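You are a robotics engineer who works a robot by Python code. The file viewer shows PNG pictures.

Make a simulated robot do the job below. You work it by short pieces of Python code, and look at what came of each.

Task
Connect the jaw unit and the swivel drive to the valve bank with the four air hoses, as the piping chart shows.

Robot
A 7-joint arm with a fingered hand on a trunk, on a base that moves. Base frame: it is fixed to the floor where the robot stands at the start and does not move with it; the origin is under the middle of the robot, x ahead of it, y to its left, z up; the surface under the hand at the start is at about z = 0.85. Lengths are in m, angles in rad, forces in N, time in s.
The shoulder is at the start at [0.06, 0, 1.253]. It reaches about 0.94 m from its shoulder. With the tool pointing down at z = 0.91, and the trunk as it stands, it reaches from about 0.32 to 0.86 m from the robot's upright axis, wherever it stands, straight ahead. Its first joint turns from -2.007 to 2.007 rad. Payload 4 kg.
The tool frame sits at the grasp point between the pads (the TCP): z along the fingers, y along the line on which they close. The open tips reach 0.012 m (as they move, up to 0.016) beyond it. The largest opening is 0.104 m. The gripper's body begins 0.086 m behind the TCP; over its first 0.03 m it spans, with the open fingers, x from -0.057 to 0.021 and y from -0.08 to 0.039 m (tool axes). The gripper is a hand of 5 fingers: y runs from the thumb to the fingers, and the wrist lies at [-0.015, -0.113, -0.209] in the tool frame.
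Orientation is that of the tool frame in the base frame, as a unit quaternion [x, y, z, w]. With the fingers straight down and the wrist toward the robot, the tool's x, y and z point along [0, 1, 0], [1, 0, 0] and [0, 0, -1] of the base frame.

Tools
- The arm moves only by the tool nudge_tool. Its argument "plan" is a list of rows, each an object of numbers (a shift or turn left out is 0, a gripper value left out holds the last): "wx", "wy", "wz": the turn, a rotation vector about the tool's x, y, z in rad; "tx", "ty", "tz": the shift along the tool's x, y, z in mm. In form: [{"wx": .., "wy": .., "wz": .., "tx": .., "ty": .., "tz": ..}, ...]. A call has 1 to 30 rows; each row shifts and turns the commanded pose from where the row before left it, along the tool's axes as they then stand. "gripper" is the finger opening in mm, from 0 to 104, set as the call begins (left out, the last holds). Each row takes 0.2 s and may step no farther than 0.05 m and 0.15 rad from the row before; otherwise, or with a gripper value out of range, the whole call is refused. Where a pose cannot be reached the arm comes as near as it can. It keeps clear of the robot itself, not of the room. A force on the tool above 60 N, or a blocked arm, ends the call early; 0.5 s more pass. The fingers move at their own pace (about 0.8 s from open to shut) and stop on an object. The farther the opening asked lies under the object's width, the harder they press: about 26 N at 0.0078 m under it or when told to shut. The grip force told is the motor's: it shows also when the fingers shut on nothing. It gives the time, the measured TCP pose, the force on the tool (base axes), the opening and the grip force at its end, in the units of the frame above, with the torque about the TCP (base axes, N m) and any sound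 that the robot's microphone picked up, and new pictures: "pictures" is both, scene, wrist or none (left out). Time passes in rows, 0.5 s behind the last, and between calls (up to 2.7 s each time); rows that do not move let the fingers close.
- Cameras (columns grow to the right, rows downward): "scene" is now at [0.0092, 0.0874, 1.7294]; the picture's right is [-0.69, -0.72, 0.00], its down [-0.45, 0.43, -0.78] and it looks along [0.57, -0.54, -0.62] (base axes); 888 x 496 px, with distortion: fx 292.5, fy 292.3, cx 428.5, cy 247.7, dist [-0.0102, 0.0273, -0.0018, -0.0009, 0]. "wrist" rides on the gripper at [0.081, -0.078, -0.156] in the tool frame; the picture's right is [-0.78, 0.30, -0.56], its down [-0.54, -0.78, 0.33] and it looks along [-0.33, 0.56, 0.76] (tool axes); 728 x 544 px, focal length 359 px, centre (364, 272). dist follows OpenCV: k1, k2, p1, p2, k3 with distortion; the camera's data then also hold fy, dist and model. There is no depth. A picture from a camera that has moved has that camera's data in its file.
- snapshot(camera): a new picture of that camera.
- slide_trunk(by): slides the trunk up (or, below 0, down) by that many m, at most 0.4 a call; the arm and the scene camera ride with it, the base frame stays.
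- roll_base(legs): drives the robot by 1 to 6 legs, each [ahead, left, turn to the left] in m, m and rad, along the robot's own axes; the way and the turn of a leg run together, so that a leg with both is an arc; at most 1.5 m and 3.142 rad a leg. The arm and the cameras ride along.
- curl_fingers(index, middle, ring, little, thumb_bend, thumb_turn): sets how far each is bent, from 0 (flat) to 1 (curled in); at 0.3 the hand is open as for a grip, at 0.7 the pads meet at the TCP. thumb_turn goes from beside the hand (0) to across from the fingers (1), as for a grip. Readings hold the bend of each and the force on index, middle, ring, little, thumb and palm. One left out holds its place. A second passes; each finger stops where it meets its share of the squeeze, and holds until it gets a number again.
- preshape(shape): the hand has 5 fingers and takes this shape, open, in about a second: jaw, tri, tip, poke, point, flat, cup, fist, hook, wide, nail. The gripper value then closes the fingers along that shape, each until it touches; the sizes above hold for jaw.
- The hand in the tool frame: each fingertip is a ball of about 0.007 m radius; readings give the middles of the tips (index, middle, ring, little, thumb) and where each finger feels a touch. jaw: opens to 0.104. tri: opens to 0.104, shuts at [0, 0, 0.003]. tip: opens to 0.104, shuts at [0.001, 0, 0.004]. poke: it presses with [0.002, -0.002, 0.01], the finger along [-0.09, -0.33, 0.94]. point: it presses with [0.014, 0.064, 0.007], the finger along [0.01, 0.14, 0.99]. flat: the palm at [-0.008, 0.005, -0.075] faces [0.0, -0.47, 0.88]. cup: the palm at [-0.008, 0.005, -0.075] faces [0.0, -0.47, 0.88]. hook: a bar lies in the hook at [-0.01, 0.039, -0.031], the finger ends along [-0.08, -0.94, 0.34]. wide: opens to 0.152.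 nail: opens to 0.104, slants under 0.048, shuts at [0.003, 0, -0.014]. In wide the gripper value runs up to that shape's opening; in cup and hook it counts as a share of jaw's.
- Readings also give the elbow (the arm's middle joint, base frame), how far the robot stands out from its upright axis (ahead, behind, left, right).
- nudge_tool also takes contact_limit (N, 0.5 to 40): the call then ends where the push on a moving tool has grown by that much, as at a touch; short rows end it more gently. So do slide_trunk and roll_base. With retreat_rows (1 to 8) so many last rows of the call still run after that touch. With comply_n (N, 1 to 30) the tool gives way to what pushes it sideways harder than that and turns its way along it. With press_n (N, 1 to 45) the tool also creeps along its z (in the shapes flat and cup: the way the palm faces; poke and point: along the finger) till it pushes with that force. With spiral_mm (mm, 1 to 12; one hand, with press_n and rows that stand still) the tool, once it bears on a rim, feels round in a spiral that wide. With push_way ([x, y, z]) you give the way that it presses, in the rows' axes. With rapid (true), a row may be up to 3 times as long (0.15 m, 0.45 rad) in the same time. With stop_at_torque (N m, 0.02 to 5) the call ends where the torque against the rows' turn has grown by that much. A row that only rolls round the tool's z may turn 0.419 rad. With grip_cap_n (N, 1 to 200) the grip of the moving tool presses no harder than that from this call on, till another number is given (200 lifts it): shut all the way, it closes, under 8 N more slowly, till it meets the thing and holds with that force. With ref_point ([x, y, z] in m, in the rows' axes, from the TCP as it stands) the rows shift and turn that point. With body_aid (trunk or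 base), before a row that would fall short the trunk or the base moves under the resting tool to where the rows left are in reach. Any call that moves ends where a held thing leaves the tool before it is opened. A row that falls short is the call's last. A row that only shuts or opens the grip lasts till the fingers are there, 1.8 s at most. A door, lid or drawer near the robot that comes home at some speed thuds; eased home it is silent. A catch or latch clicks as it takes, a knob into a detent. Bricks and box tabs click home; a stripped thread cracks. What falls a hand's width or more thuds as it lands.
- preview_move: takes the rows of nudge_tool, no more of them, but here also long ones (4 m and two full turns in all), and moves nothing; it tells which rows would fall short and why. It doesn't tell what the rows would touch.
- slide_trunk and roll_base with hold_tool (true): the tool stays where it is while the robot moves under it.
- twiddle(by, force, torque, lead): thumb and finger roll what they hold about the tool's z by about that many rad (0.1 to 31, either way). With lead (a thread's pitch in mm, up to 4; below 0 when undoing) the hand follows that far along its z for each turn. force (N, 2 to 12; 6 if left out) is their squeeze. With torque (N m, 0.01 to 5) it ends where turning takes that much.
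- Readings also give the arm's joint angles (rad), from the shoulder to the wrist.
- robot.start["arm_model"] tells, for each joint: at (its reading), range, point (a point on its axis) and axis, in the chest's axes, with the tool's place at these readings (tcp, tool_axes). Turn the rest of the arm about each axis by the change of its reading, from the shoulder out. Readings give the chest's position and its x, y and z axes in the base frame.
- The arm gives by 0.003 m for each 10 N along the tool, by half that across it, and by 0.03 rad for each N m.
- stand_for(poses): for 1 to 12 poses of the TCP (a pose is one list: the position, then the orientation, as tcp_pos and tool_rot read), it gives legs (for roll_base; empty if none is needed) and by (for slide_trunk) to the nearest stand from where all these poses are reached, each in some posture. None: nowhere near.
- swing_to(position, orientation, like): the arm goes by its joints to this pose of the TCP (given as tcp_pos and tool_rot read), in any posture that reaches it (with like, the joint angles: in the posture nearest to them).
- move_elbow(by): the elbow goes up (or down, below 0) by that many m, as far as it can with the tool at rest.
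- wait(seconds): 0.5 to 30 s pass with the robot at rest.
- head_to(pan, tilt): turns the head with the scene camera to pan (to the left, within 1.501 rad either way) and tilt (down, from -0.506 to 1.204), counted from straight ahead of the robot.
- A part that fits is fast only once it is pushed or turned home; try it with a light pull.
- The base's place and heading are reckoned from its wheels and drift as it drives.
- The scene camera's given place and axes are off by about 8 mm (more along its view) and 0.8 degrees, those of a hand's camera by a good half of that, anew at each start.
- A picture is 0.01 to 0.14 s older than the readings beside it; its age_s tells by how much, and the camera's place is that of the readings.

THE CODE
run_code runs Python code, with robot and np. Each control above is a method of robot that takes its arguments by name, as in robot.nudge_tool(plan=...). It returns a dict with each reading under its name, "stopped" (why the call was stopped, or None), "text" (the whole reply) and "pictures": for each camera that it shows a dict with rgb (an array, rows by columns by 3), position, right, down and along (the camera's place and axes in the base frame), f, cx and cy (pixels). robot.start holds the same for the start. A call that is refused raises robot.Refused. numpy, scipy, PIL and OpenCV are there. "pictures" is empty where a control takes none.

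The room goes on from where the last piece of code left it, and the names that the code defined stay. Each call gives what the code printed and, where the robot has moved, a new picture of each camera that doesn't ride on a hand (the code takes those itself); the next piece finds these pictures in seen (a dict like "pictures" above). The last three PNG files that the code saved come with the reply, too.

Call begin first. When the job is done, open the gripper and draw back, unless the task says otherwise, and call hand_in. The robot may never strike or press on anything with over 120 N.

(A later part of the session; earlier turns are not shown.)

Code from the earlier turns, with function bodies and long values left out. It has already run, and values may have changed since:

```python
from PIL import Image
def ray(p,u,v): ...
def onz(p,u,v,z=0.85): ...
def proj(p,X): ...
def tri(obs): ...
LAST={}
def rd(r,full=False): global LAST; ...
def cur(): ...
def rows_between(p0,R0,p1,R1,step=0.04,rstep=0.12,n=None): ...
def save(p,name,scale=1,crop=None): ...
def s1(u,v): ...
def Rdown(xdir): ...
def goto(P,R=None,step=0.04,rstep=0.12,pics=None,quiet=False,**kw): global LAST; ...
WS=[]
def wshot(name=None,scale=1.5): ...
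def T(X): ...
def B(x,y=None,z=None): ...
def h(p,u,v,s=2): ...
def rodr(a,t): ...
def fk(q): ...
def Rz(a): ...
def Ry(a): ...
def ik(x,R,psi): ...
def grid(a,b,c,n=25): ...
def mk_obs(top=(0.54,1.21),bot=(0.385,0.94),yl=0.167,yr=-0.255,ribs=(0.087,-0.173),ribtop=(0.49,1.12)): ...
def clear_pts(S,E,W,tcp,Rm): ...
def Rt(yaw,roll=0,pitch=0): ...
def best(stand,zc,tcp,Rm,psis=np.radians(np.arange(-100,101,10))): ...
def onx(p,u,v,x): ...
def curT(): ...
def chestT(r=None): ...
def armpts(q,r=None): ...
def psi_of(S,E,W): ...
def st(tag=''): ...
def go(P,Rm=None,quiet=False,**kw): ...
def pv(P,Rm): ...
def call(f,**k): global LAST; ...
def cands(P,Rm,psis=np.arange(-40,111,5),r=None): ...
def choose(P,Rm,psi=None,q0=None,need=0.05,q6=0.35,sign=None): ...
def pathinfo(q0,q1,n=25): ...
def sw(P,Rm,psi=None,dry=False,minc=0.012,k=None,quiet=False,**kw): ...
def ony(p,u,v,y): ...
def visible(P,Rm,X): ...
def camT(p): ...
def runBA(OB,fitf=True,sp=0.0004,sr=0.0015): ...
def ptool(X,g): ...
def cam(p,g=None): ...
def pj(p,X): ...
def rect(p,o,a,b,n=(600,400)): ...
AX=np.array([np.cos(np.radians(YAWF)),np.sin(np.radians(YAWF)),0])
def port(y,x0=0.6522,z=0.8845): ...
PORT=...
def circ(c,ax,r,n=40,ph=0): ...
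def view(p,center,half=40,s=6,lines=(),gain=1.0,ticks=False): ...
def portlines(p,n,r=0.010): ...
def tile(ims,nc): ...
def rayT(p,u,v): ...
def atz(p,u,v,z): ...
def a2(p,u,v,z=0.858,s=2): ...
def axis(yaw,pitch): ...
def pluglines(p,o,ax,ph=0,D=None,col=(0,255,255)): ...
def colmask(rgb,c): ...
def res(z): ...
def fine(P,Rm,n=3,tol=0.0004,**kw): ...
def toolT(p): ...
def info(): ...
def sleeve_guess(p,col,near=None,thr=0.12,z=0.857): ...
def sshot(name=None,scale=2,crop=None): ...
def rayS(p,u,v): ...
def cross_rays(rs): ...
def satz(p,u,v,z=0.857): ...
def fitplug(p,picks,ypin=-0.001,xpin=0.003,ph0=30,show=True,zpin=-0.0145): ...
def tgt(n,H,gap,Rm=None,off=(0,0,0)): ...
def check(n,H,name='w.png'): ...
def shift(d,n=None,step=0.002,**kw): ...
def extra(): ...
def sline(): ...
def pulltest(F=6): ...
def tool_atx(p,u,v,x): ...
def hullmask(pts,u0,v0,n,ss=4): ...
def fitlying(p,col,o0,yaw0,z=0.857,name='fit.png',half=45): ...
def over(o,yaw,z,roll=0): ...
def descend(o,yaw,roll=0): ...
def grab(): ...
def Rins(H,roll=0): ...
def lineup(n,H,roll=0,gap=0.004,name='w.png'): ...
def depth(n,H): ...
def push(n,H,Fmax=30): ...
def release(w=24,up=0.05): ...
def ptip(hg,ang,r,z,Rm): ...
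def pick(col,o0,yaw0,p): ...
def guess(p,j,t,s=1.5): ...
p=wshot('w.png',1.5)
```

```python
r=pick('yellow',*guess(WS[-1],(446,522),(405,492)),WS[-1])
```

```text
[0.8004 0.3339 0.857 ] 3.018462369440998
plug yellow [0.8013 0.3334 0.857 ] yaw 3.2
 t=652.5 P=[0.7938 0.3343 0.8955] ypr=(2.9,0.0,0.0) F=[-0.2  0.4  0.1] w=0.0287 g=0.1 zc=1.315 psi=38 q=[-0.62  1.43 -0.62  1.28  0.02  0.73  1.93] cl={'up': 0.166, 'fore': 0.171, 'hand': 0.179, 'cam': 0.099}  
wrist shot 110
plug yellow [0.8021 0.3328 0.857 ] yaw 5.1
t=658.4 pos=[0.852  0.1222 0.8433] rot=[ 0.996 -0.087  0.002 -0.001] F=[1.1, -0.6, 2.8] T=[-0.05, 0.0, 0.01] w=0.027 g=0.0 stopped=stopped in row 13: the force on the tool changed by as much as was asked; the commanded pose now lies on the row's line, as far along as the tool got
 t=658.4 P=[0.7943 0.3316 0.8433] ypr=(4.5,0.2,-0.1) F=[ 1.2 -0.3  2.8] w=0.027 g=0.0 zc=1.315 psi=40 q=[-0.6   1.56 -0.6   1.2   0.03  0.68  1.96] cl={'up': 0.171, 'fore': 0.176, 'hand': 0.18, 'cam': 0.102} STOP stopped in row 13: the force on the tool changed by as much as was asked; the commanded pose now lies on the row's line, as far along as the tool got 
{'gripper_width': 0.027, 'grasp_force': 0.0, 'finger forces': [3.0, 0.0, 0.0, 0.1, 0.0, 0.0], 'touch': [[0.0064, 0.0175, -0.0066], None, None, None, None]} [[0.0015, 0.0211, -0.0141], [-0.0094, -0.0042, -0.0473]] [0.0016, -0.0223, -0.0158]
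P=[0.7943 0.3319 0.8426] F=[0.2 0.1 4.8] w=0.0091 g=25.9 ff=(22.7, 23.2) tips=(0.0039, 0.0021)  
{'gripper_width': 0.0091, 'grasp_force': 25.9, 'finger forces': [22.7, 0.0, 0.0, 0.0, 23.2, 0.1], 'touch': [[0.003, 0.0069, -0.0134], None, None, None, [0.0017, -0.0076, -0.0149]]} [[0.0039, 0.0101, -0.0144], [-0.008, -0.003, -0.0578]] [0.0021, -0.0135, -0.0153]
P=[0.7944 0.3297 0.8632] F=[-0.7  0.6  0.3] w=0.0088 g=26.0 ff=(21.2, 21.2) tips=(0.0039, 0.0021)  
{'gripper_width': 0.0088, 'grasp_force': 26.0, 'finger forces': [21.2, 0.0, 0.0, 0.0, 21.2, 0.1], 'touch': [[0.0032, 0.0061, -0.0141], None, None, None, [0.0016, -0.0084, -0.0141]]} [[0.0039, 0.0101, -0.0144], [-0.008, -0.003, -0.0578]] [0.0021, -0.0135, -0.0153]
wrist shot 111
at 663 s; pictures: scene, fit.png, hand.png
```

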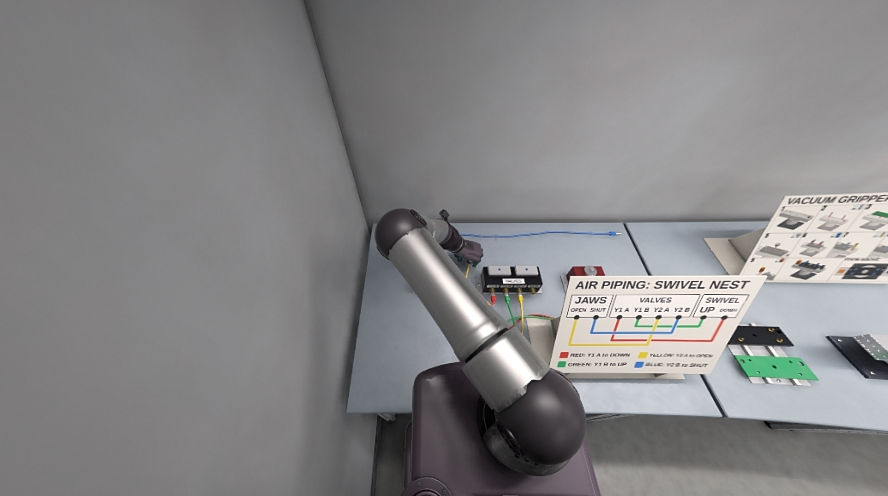

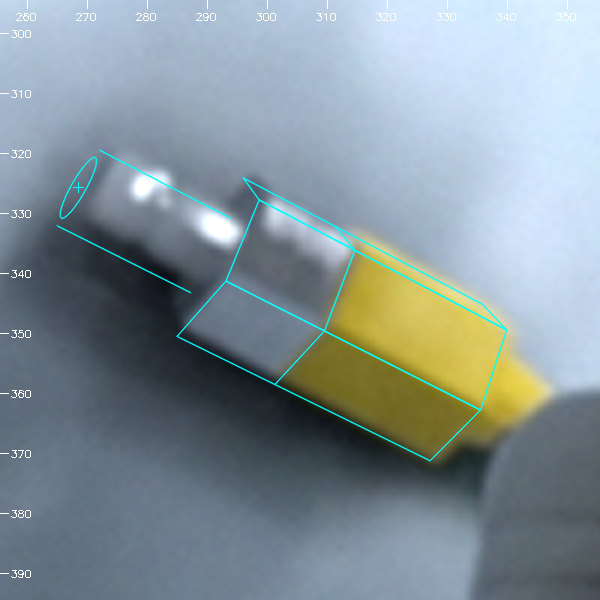

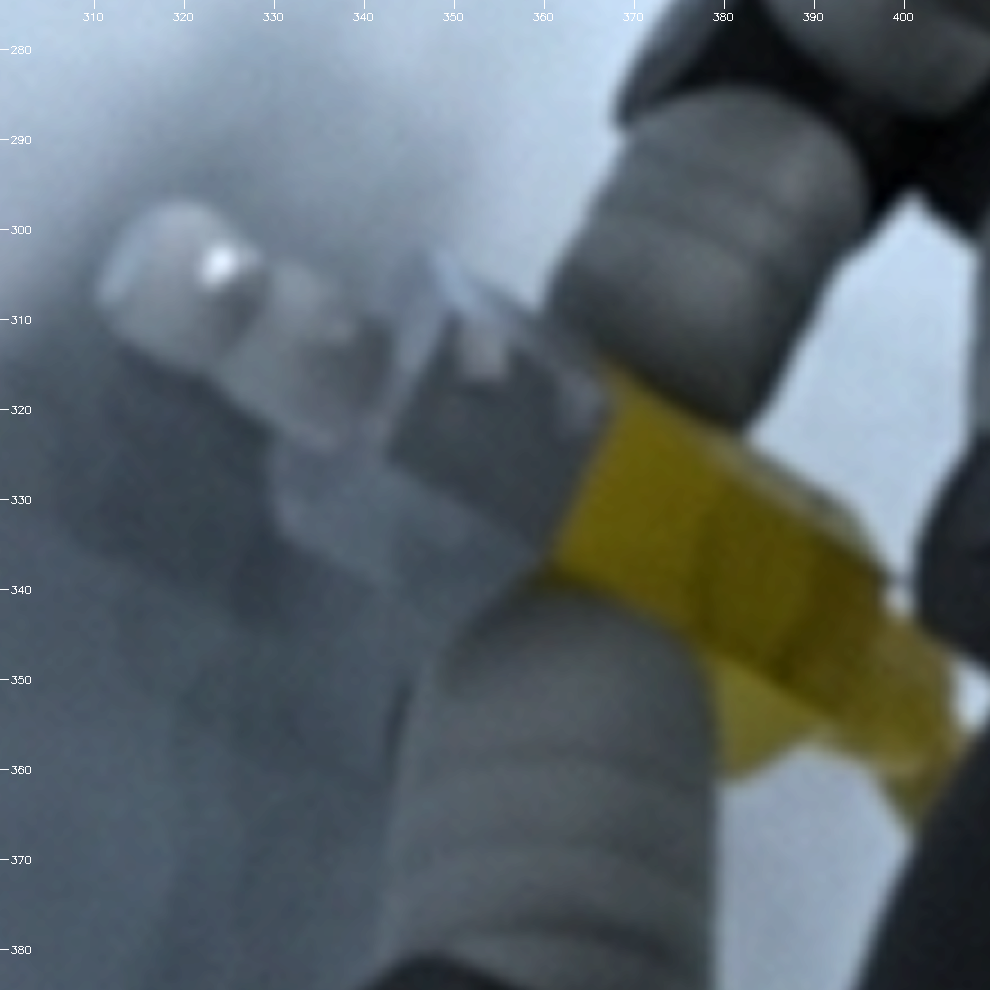

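```python
go((0.785,0.338,0.93),Rt(2),step=0.01,contact_limit=6)
go((0.75,0.35,0.985),Rt(0),step=0.012)
sw((0.66,0.40,0.99),Rt(0),psi=20,sign=1)
sw((0.605,0.465,0.95),Rt(0),psi=18,sign=1)
go((0.605,0.479,0.905),Rt(0),step=0.008,contact_limit=4)
info()
p=wshot('w.png',1.3);Image.fromarray(view(p,(355,330),55,9,[],1.6,True)).save('hand.png')
```

```text
t=666.6 P=[0.7848 0.3395 0.9316] ypr=(1.9,-0.1,0.4) F=[ 0.3 -0.1  0. ] w=0.0088 g=26.6 zc=1.315 psi=38 q=[-0.66  1.35 -0.64  1.36  0.03  0.76  1.92] cl={'up': 0.158, 'fore': 0.163, 'hand': 0.188, 'cam': 0.107}  
 t=668.3 P=[0.7497 0.3498 0.9845] ypr=(-0.1,0.1,-0.1) F=[-0.5 -0.1 -0.5] w=0.0087 g=25.8 zc=1.315 psi=36 q=[-0.75  1.19 -0.67  1.54  0.03  0.77  1.92] cl={'up': 0.145, 'fore': 0.15, 'hand': 0.221, 'cam': 0.139}  
plan psi 20 [-0.78  0.99 -0.4   1.79 -0.33  0.74  2.35] {'up': 0.145, 'fore': 0.15, 'hand': 0.187, 'cam': 0.14} zmin 0.984 dev [0.001 0.002 0.002]
 t=669.7 P=[0.6596 0.3997 0.9906] ypr=(-0.1,-0.1,0.0) F=[ 0.9 -1.1 -0.5] w=0.0083 g=25.8 zc=1.316 psi=19 q=[-0.77  0.99 -0.39  1.79 -0.35  0.75  2.37] cl={'up': 0.163, 'fore': 0.168, 'hand': 0.186, 'cam': 0.229}  
plan psi 18 [-0.94  1.08 -0.33  1.79 -0.27  0.75  2.52] {'up': 0.118, 'fore': 0.122, 'hand': 0.122, 'cam': 0.172} zmin 0.950 dev [0.002 0.002 0.   ]
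 t=670.7 P=[0.6066 0.4653 0.95  ] ypr=(-0.2,0.0,0.1) F=[-0.4 -0.1  0.1] w=0.0083 g=26.1 zc=1.316 psi=18 q=[-0.94  1.08 -0.33  1.78 -0.28  0.76  2.52] cl={'up': 0.118, 'fore': 0.12, 'hand': 0.12, 'cam': 0.172}  
 t=673.1 P=[0.6043 0.4787 0.9074] ypr=(-0.2,-0.1,0.0) F=[0.2 0.3 0.1] w=0.0077 g=26.9 zc=1.317 psi=18 q=[-0.94  1.2  -0.31  1.7  -0.25  0.74  2.55] cl={'up': 0.101, 'fore': 0.106, 'hand': 0.106, 'cam': 0.159}  
{'gripper_width': 0.0077, 'grasp_force': 26.9, 'finger forces': [21.2, 0.0, 0.1, 0.0, 21.2, 0.0], 'touch': [[0.0039, 0.006, -0.0151], None, None, None, [0.0048, -0.0074, -0.0153]]} [[0.004, 0.0099, -0.0139], [-0.008, -0.003, -0.0578]] [0.0042, -0.0133, -0.016]
wrist shot 112
at 673 s; pictures: scene, w.png, hand.png
```

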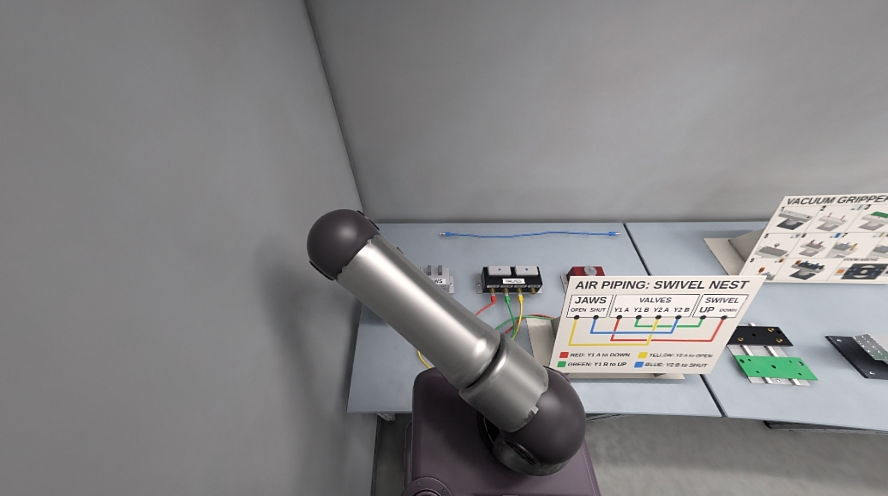

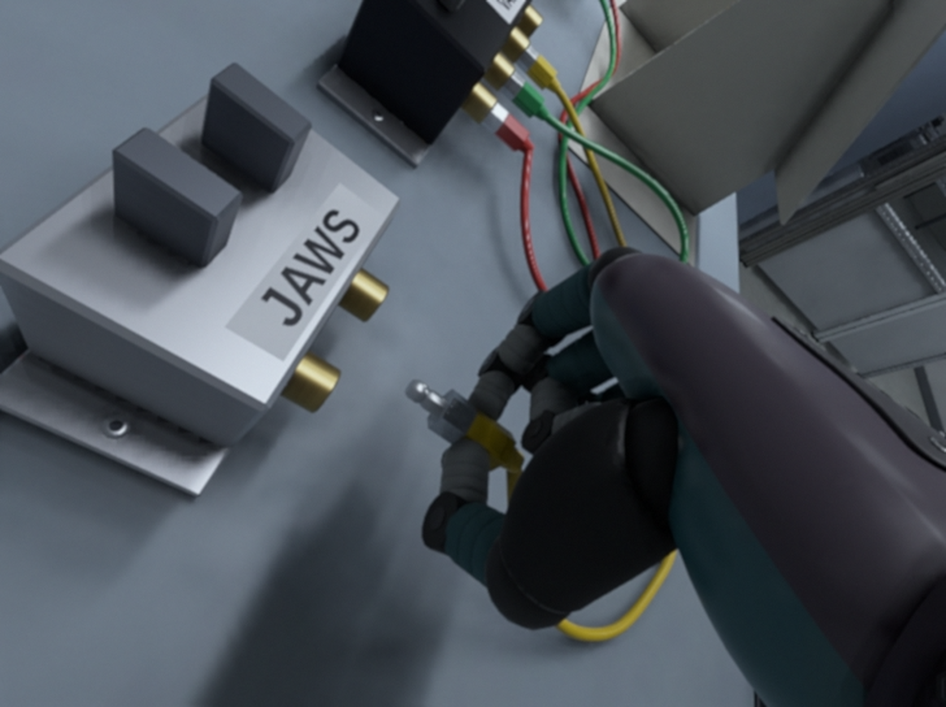

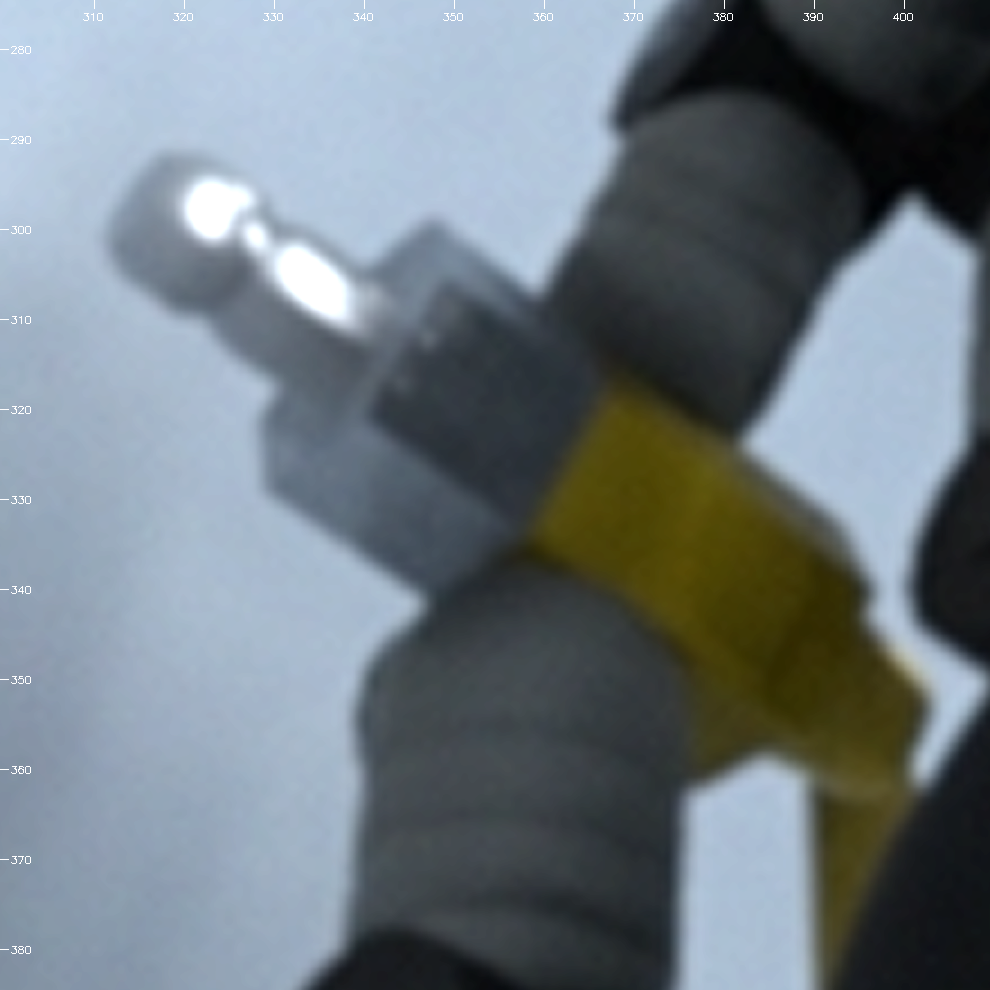

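```python
H=fitplug(WS[-1],dict(ball=(320.3,300.3),n0=(347.5,299),n1=(349.3,305.5),n2=(340,321),n3=(329.3,329),n4=(328.3,321.5),j1=(367.5,318.5),j2=(358,334),r0=(393.5,333),r1=(396.5,340.5),r3=(376,363)),ypin=-0.0008,xpin=0.004,ph0=5)
P,Rm=tgt('OPEN',H,0.004,Rins(H,0));print(P)
go((0.605,P[1],0.885),Rm,step=0.005,rstep=0.04,contact_limit=4)
lineup('OPEN',H,0);st();info()
```

```text
o [ 0.0083 -0.0005 -0.0119] yaw(+y) 5.7 pitch(+z) 2.0 roll 15 ball [ 0.0287  0.0015 -0.0111] res [ 0.  -0.1  0.8 -0.   0.1 -0.3 -0.5 -0.1 -0.2  0.1  0.6  0.3 -0.   0.3
  0.3  0.5 -0.8 -0.5 -0.3 -0.3  0.4 -0.4 -0.5  1.2  1.9  0.3] sd [0.0003 0.0003 0.0005 0.6772 1.0204 1.3499]
[0.6182 0.4778 0.8723]
 t=674.6 P=[0.6045 0.4779 0.884 ] ypr=(5.6,2.0,0.1) F=[0.3 0.4 0. ] w=0.0077 g=26.3 zc=1.317 psi=21 q=[-1.    1.27 -0.34  1.71 -0.29  0.62  2.58] cl={'up': 0.084, 'fore': 0.089, 'hand': 0.111, 'cam': 0.152}  
target [0.6182 0.4778 0.8723]
 t=675.9 P=[0.6178 0.4781 0.8713] ypr=(5.7,1.8,-0.0) F=[-0.2  0.9 -0.9] w=0.0077 g=26.1 zc=1.317 psi=22 q=[-0.97  1.31 -0.34  1.65 -0.29  0.64  2.56] cl={'up': 0.086, 'fore': 0.091, 'hand': 0.11, 'cam': 0.152}  
wrist shot 113
err [ 0.3  0.5 -0.2]
wrist shot 114
ball - port (mm) [-7.   0.5  0.6]
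 t=675.9 P=[0.6178 0.4781 0.8713] ypr=(5.7,1.8,-0.0) F=[-0.2  0.9 -0.9] w=0.0077 g=26.1 zc=1.317 psi=22 q=[-0.97  1.31 -0.34  1.65 -0.29  0.64  2.56] cl={'up': 0.086, 'fore': 0.091, 'hand': 0.11, 'cam': 0.152}  
{'gripper_width': 0.0077, 'grasp_force': 26.1, 'finger forces': [21.5, 0.0, 0.0, 0.0, 21.4, 0.0], 'touch': [[0.0031, 0.0068, -0.0149], None, None, None, [0.0028, -0.0083, -0.0152]]} [[0.0033, 0.0099, -0.0139], [-0.008, -0.003, -0.0578]] [0.0042, -0.0133, -0.016]
at 676 s; pictures: scene, fit.png, w.png
```

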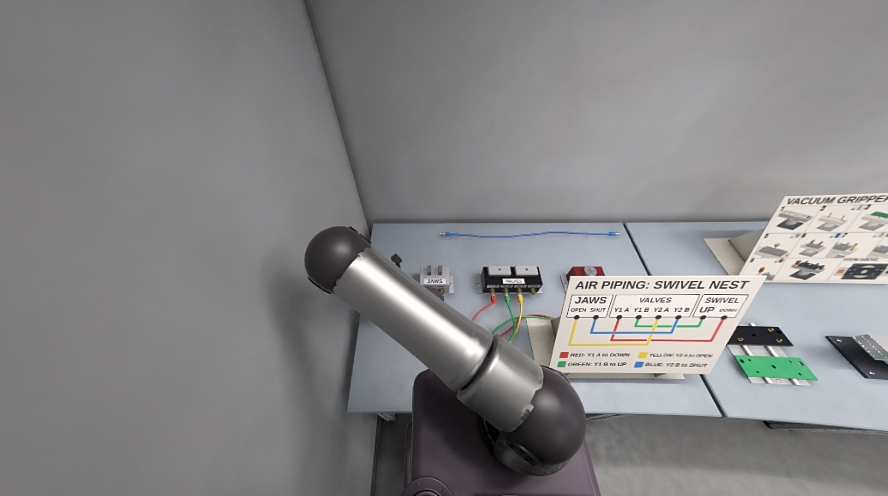

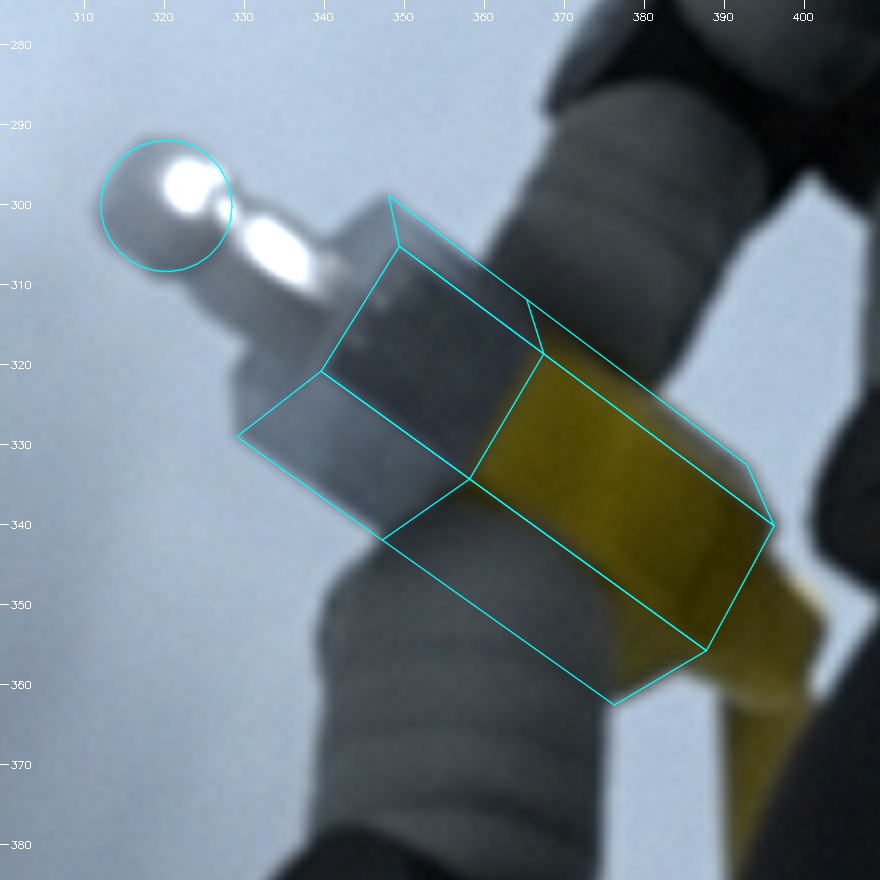

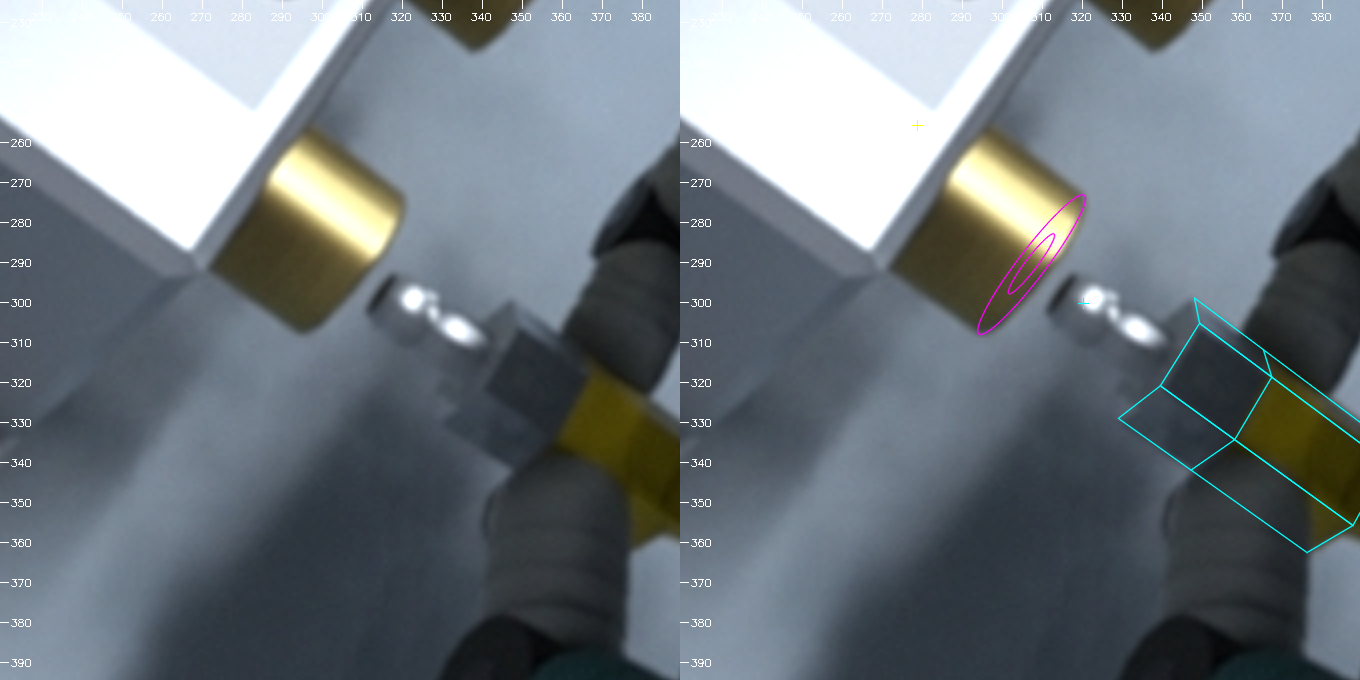

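```python
shift((0,-0.0004,0),n=1)
ok=push('OPEN',H);print(ok);st()
if ok:
    p=pulltest();Image.fromarray(view(p,(345,320),85,5,[],1.6,True)).save('hand.png')
else: check('OPEN',H,'w.png')
```

```text
d=-6.5 P=[0.6197 0.477  0.8707] F=[-0.3  0.2  0. ] w=0.0077 g=25.8 ff=(21.5, 21.6) tips=(0.0033, 0.0042)  
d=-3.2 P=[0.623  0.4773 0.8706] F=[-0.1 -0.2 -0.4] w=0.0077 g=26.3 ff=(21.5, 21.5) tips=(0.0033, 0.0042)  
d=-1.7 P=[0.6245 0.4773 0.8721] F=[-1.   0.2  0.7] w=0.0074 g=26.2 ff=(22.2, 21.6) tips=(0.0033, 0.0007)  
d=-1.1 P=[0.6251 0.4769 0.8723] F=[-2.1 -0.6 -0.8] w=0.0076 g=25.8 ff=(22.3, 21.3) tips=(0.0033, 0.0002)  
d=-0.3 P=[0.6259 0.4761 0.8711] F=[-7.3 -2.7 -1.4] w=0.0075 g=26.4 ff=(22.0, 20.5) tips=(0.0033, -0.0014)  
d=-0.4 P=[0.6258 0.4763 0.8711] F=[-10.   -1.1  -0.9] w=0.0075 g=25.9 ff=(22.4, 21.5) tips=(0.0033, 0.0006)  
d=-0.3 P=[0.6259 0.4761 0.8709] F=[-11.6  -1.8  -0.4] w=0.0075 g=26.0 ff=(21.7, 22.1) tips=(0.0033, 0.0006)  
d=-0.8 P=[0.6254 0.4731 0.8715] F=[-14.4  -3.8  -0.2] w=0.0072 g=26.3 ff=(21.8, 21.9) tips=(0.0033, -0.0008)  
on the rim
False
 t=680.6 P=[0.6254 0.4731 0.8715] ypr=(5.7,2.0,0.3) F=[-14.4  -3.8  -0.2] w=0.0072 g=26.3 zc=1.315 psi=22 q=[-0.96  1.32 -0.34  1.63 -0.28  0.65  2.54] cl={'up': 0.089, 'fore': 0.094, 'hand': 0.112, 'cam': 0.156}  
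wrist shot 115
ball - port (mm) [ 0.8 -3.2 -1.2]
at 681 s; pictures: scene, w.png
```

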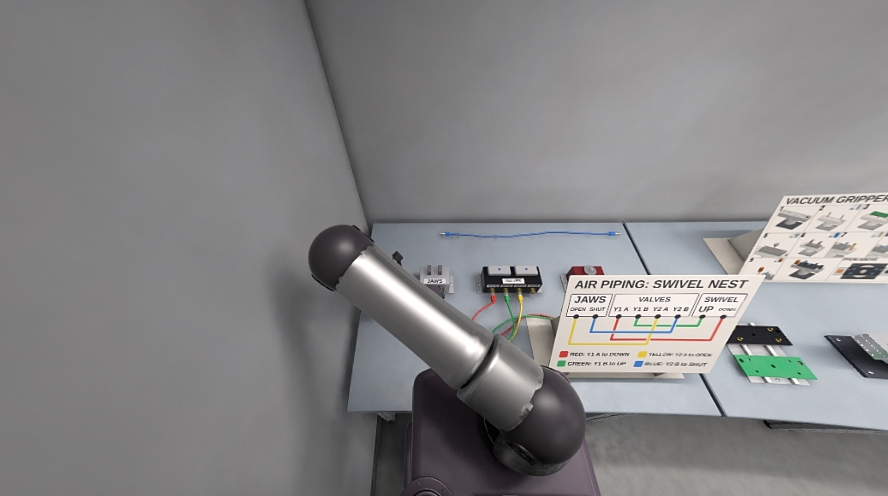

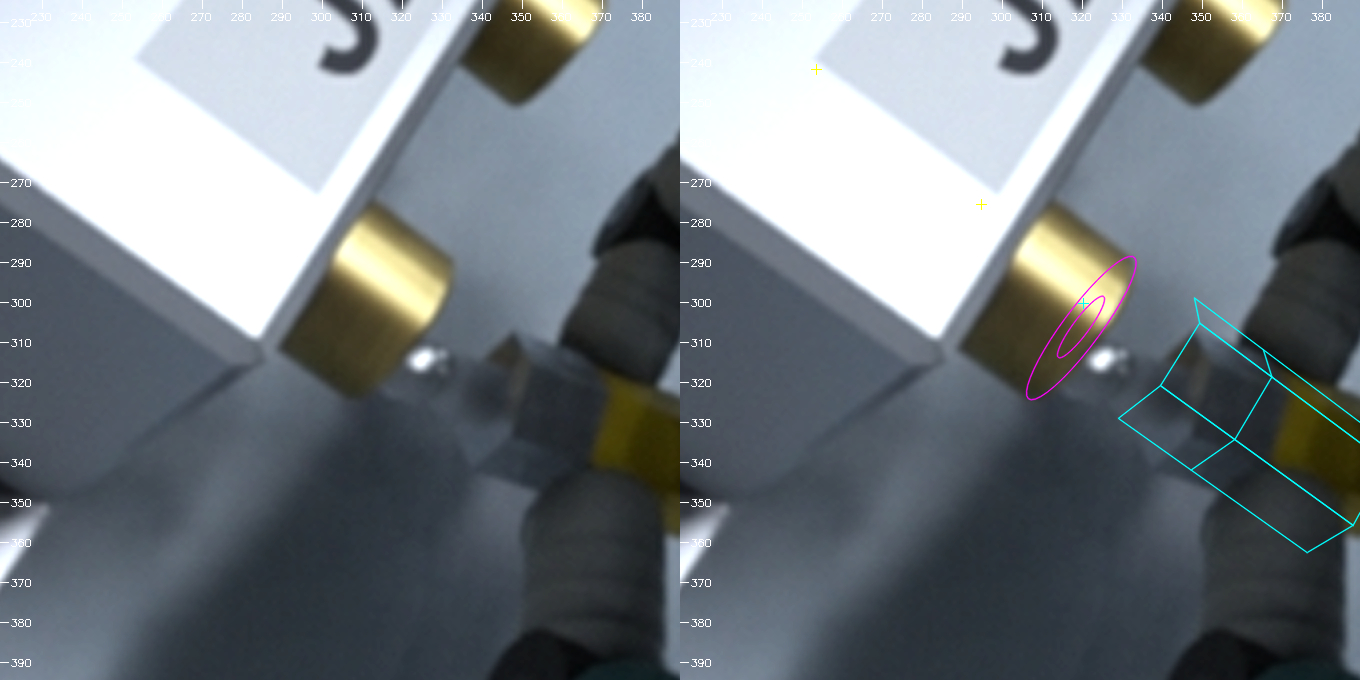

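```python
for i in range(5):
    shift((-0.004,0.0005,0),n=2);sline()
info()
p=wshot();Image.fromarray(view(p,(350,325),58,8,[],1.7,True)).save('hand.png');check('OPEN',H,'w.png');
```

```text
P=[0.6259 0.4764 0.8708] F=[-11.  -4.   0.] w=0.0072 g=26.1 ff=(22.8, 21.8) tips=(0.0033, -0.0003)  
P=[0.6243 0.4766 0.8695] F=[-6.5 -0.  -0.4] w=0.0072 g=25.1 ff=(22.9, 22.4) tips=(0.0033, 0.0024)  
P=[0.6223 0.4783 0.8715] F=[-0.   0.5  0.4] w=0.0072 g=25.5 ff=(21.8, 21.0) tips=(0.0033, 0.0041)  
P=[0.6178 0.4777 0.8705] F=[-0.4 -0.   0.3] w=0.0072 g=26.0 ff=(21.7, 20.9) tips=(0.0033, 0.005)  
P=[0.614  0.4791 0.8717] F=[-0.7 -0.3 -0.3] w=0.0072 g=25.7 ff=(21.6, 21.1) tips=(0.0033, 0.005)  
{'gripper_width': 0.0072, 'grasp_force': 25.7, 'finger forces': [21.6, 0.1, 0.1, 0.0, 21.1, 0.0], 'touch': [[0.0043, 0.0058, -0.015], None, None, None, [0.0033, -0.0077, -0.015]]} [[0.0033, 0.0099, -0.0139], [-0.008, -0.003, -0.0578]] [0.005, -0.0122, -0.0167]
wrist shot 116
wrist shot 117
ball - port (mm) [-12.2   2.1   0.7]
at 684 s; pictures: scene, hand.png, w.png
```

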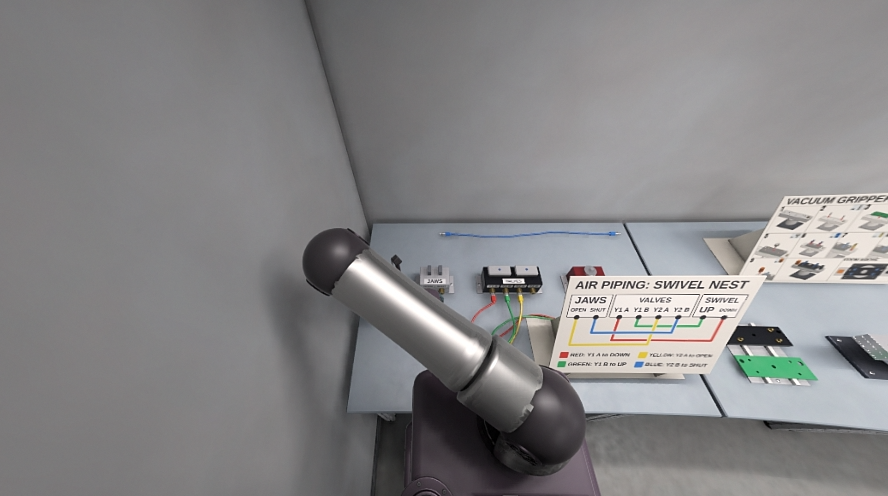

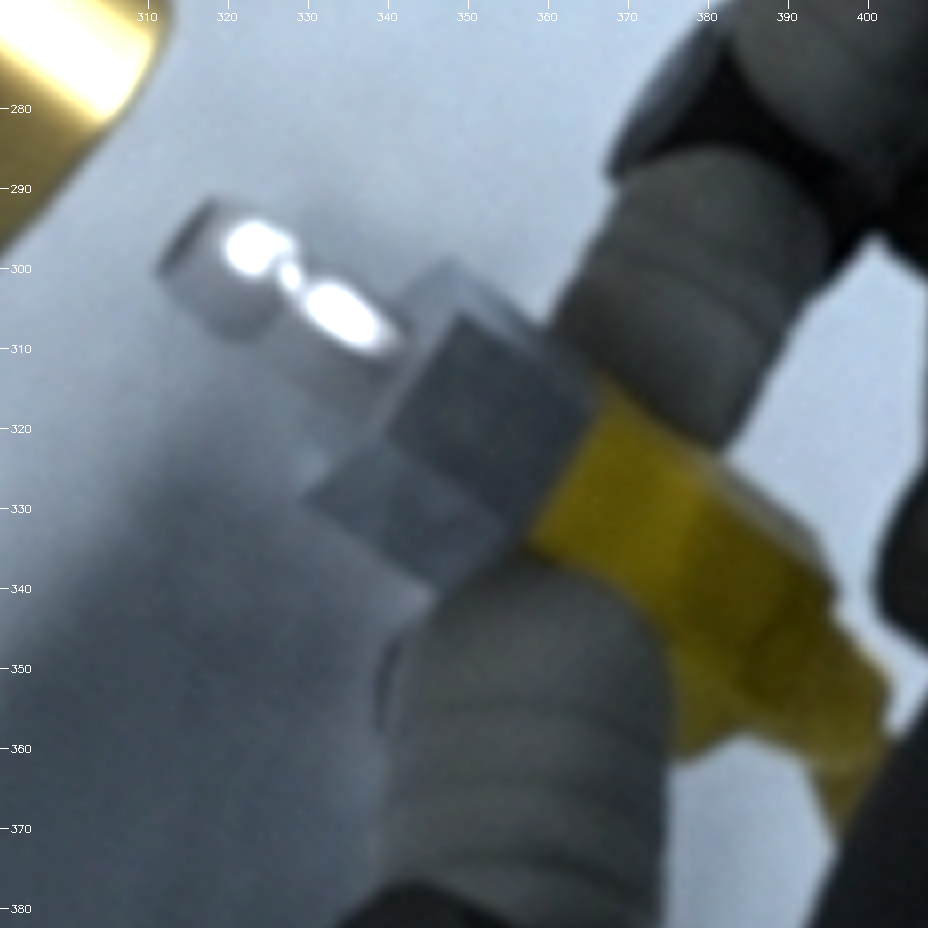

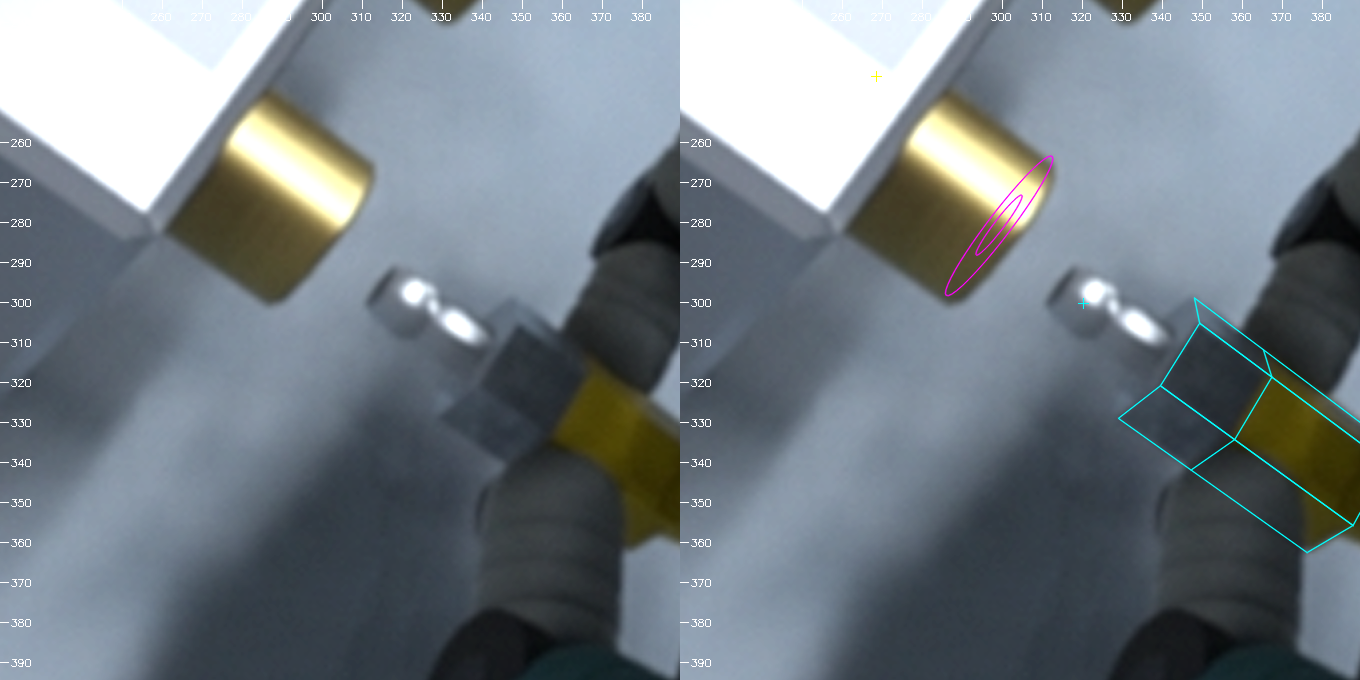

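```python
def est(n,H):
    p=wshot();tp,R=toolT(p);P,R2=curT()
    return 0.5*(tp+R@H['ball']+P+R2@H['ball'])-PORT[n]
e=est('OPEN',H);print(e*1000)
shift(np.array([-0.007,-0.001,0.0003])-e,step=0.002);sline();print(est('OPEN',H)*1000)
check('OPEN',H,'w.png');
```

```text
wrist shot 118
[-12.1973   1.7406   0.025 ]
P=[0.6192 0.4747 0.8726] F=[ 0.2 -0.1 -0.8] w=0.0073 g=26.1 ff=(22.1, 21.8) tips=(0.0033, 0.0046)  
wrist shot 119
[-7.1625 -2.8101 -0.2629]
wrist shot 120
ball - port (mm) [-7.3 -2.6 -0.8]
at 685 s; pictures: scene, w.png
```

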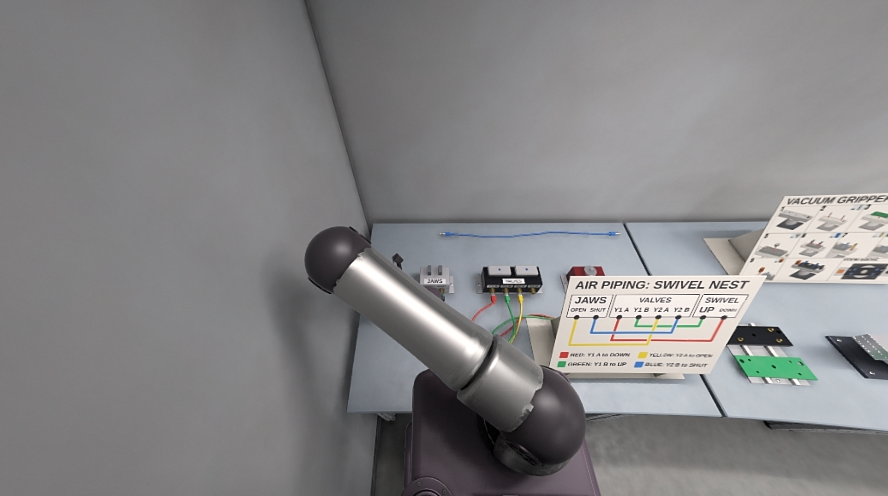

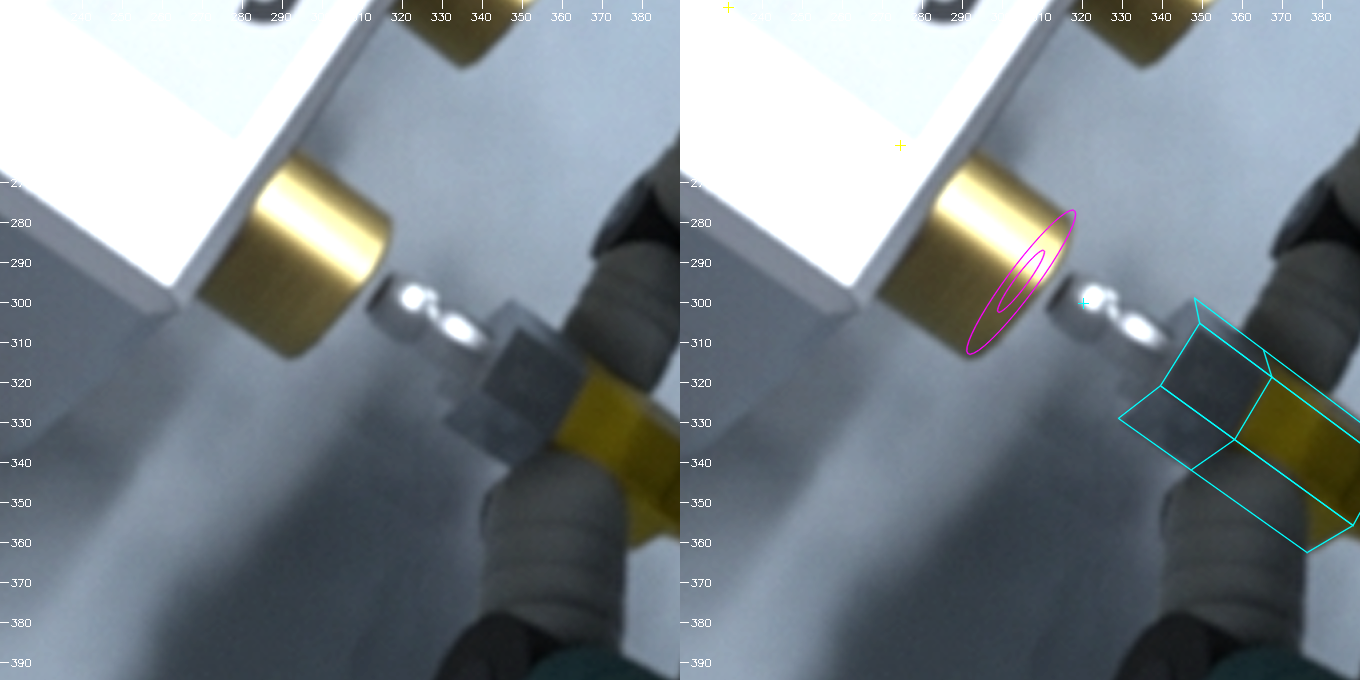

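```python
def strip(idx,name='w.png',c=(320,305),half=42,s=5):
    Image.fromarray(np.hstack([view(WS[i],c,half,s,[],1.6,True) for i in idx])).save(name)
idx=[]
shift((0.0015,0.0015,0.0),n=1);sline();print(est('OPEN',H)*1000);idx.append(len(WS)-1)
for i in range(3):
    shift(AX*0.0015,n=1);sline();print(est('OPEN',H)*1000);idx.append(len(WS)-1)
    if T(LAST['ft_force'])[0]<-3.5:break
strip(idx)
```

```text
P=[0.6199 0.4771 0.8713] F=[-0.6  0.4 -0.7] w=0.0073 g=26.3 ff=(22.2, 21.7) tips=(0.0033, 0.0046)  
wrist shot 121
[-5.7612 -0.8643 -1.2331]
P=[0.6218 0.4775 0.8709] F=[-0.5  0.7  0.2] w=0.0073 g=25.8 ff=(22.3, 21.7) tips=(0.0033, 0.0046)  
wrist shot 122
[-4.1553 -0.5242 -1.439 ]
P=[0.623  0.4787 0.8719] F=[-0.1 -0.5  0.1] w=0.0073 g=26.5 ff=(22.6, 21.5) tips=(0.0033, 0.0046)  
wrist shot 123
[-2.3098  0.7137 -0.3676]
P=[0.6244 0.4776 0.873 ] F=[-2.6 -1.6 -0.3] w=0.0073 g=26.2 ff=(23.5, 21.7) tips=(0.0033, 0.0017)  
wrist shot 124
[-1.3663  0.0222  0.3301]
at 687 s; pictures: scene, w.png
```

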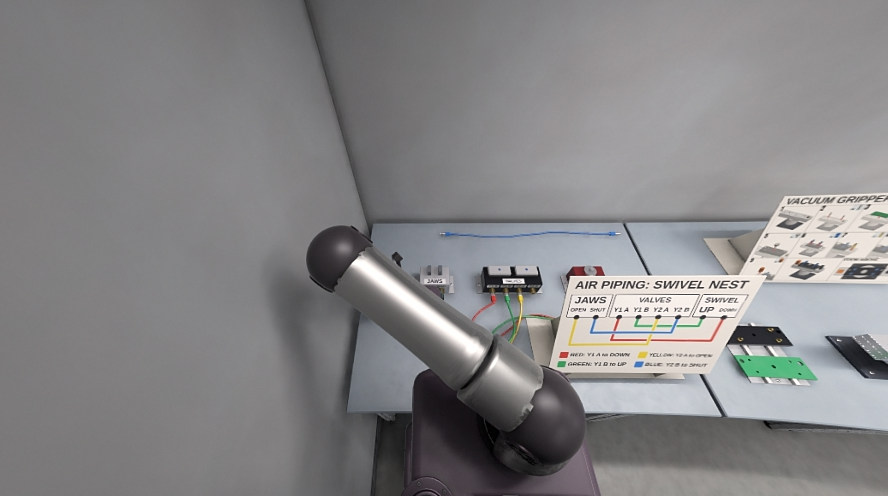

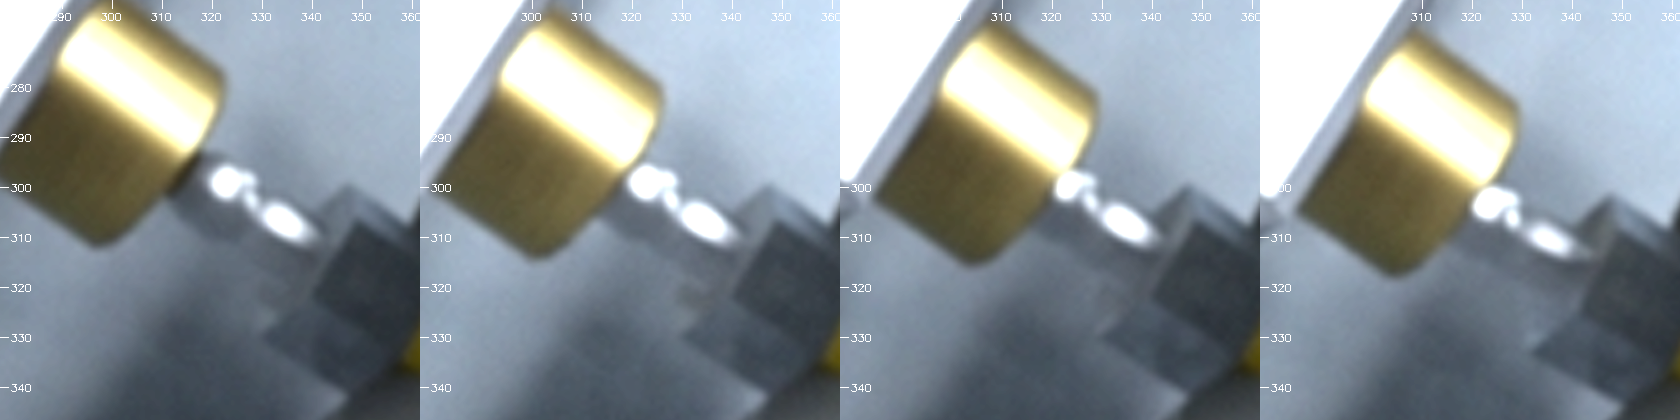

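```python
Hold=H
H=fitplug(WS[112],dict(ball=(320.3,300.3),n0=(347.5,299),n1=(349.3,305.5),n2=(340,321),n3=(329.3,329),n4=(328.3,321.5),j1=(367.5,318.5),j2=(358,334),r0=(393.5,333),r1=(396.5,340.5),r3=(376,363)),ypin=-0.0017,xpin=0.004,ph0=5,show=False)
shift((-0.003,-0.0012,-0.0012),n=1);sline();print(est('OPEN',H)*1000);idx=[len(WS)-1]
for i in range(4):
    shift(AX*0.0015,n=1);sline();print(est('OPEN',H)*1000);idx.append(len(WS)-1)
    if T(LAST['ft_force'])[0]<-3.5:break
strip(idx[-4:])
```

```text
o [ 0.0089 -0.0012 -0.013 ] yaw(+y) 5.5 pitch(+z) 1.5 roll 15 ball [ 0.0293  0.0008 -0.0125] res [-0.5 -0.4  0.7 -0.2  0.3 -0.4 -0.4  0.  -0.5  0.3  0.1  0.4  0.2  0.4
  0.5  0.7 -0.7 -0.4  0.1 -0.1  0.4 -0.   0.1  0.7  1.8  0.2] sd [0.0003 0.0003 0.0005 0.6622 0.9953 1.3294]
P=[0.622  0.4772 0.8703] F=[-0.3 -0.2 -0.3] w=0.0073 g=26.1 ff=(23.1, 22.6) tips=(0.0033, 0.0017)  
wrist shot 125
[-3.3576 -0.1246 -0.7833]
P=[0.6231 0.478  0.872 ] F=[ 0.1 -0.7 -0.3] w=0.0073 g=26.2 ff=(23.0, 22.6) tips=(0.0033, 0.0017)  
wrist shot 126
[-2.6333 -0.1947  0.8084]
P=[0.6228 0.4761 0.87  ] F=[-2.1 -0.1 -0.1] w=0.0073 g=25.9 ff=(23.3, 22.7) tips=(0.0033, 0.0017)  
wrist shot 127
[-2.623  -1.3022 -0.4429]
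P=[0.6249 0.4762 0.8699] F=[-4.5 -0.9  1.3] w=0.0073 g=25.7 ff=(23.7, 22.7) tips=(0.0033, 0.0003)  
wrist shot 128
[-0.7205 -1.0717 -1.3721]
at 690 s; pictures: scene, w.png
```

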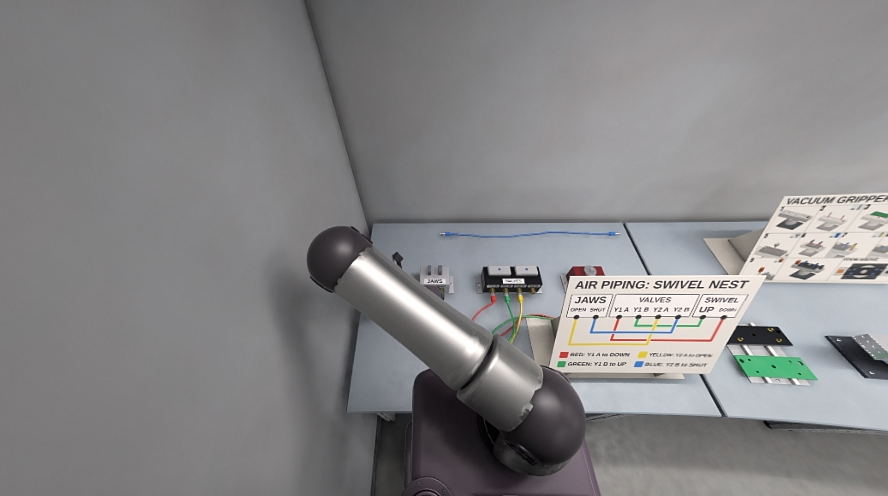

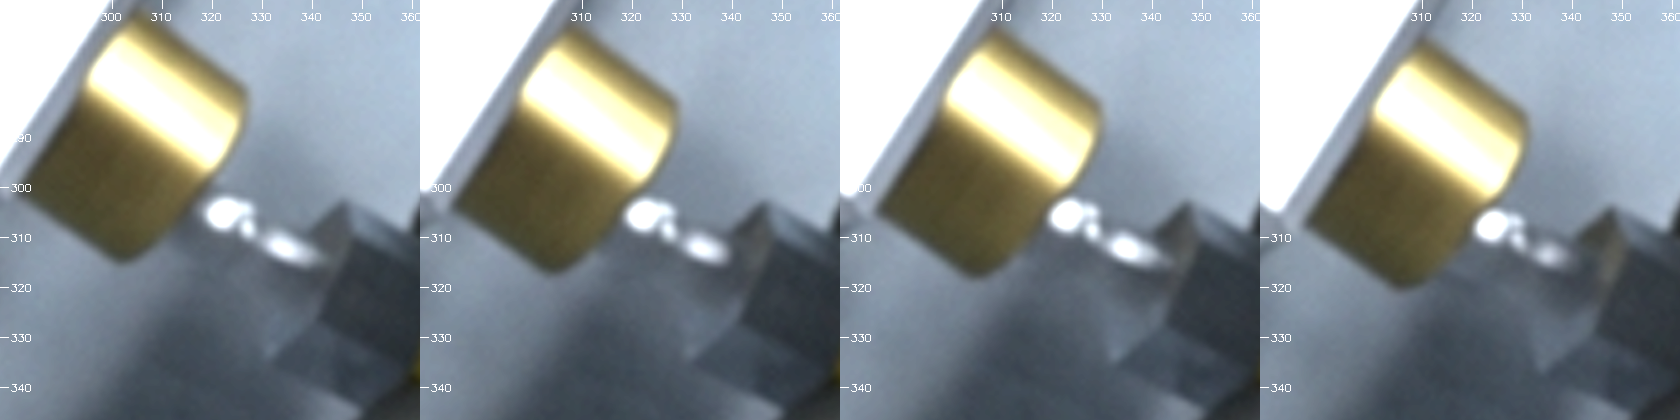

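```python
shift((-0.007,-0.0012,0),n=3);sline();info()
p=wshot();Image.fromarray(view(p,(345,320),62,8,[],1.7,True)).save('hand.png');check('OPEN',H,'w.png');
```

```text
P=[0.6193 0.4745 0.8718] F=[ 0.3 -0.1  0.5] w=0.0073 g=25.9 ff=(23.7, 22.9) tips=(0.0033, 0.0003)  
{'gripper_width': 0.0073, 'grasp_force': 25.9, 'finger forces': [23.7, 0.1, 0.1, 0.0, 22.9, 0.0], 'touch': [[0.0032, 0.0062, -0.0141], None, None, None, [0.0011, -0.0079, -0.0148]]} [[0.0033, 0.0099, -0.0139], [-0.008, -0.003, -0.0578]] [0.0003, -0.012, -0.0164]
wrist shot 129
wrist shot 130
ball - port (mm) [-5.4 -2.9 -0.2]
at 691 s; pictures: scene, hand.png, w.png
```

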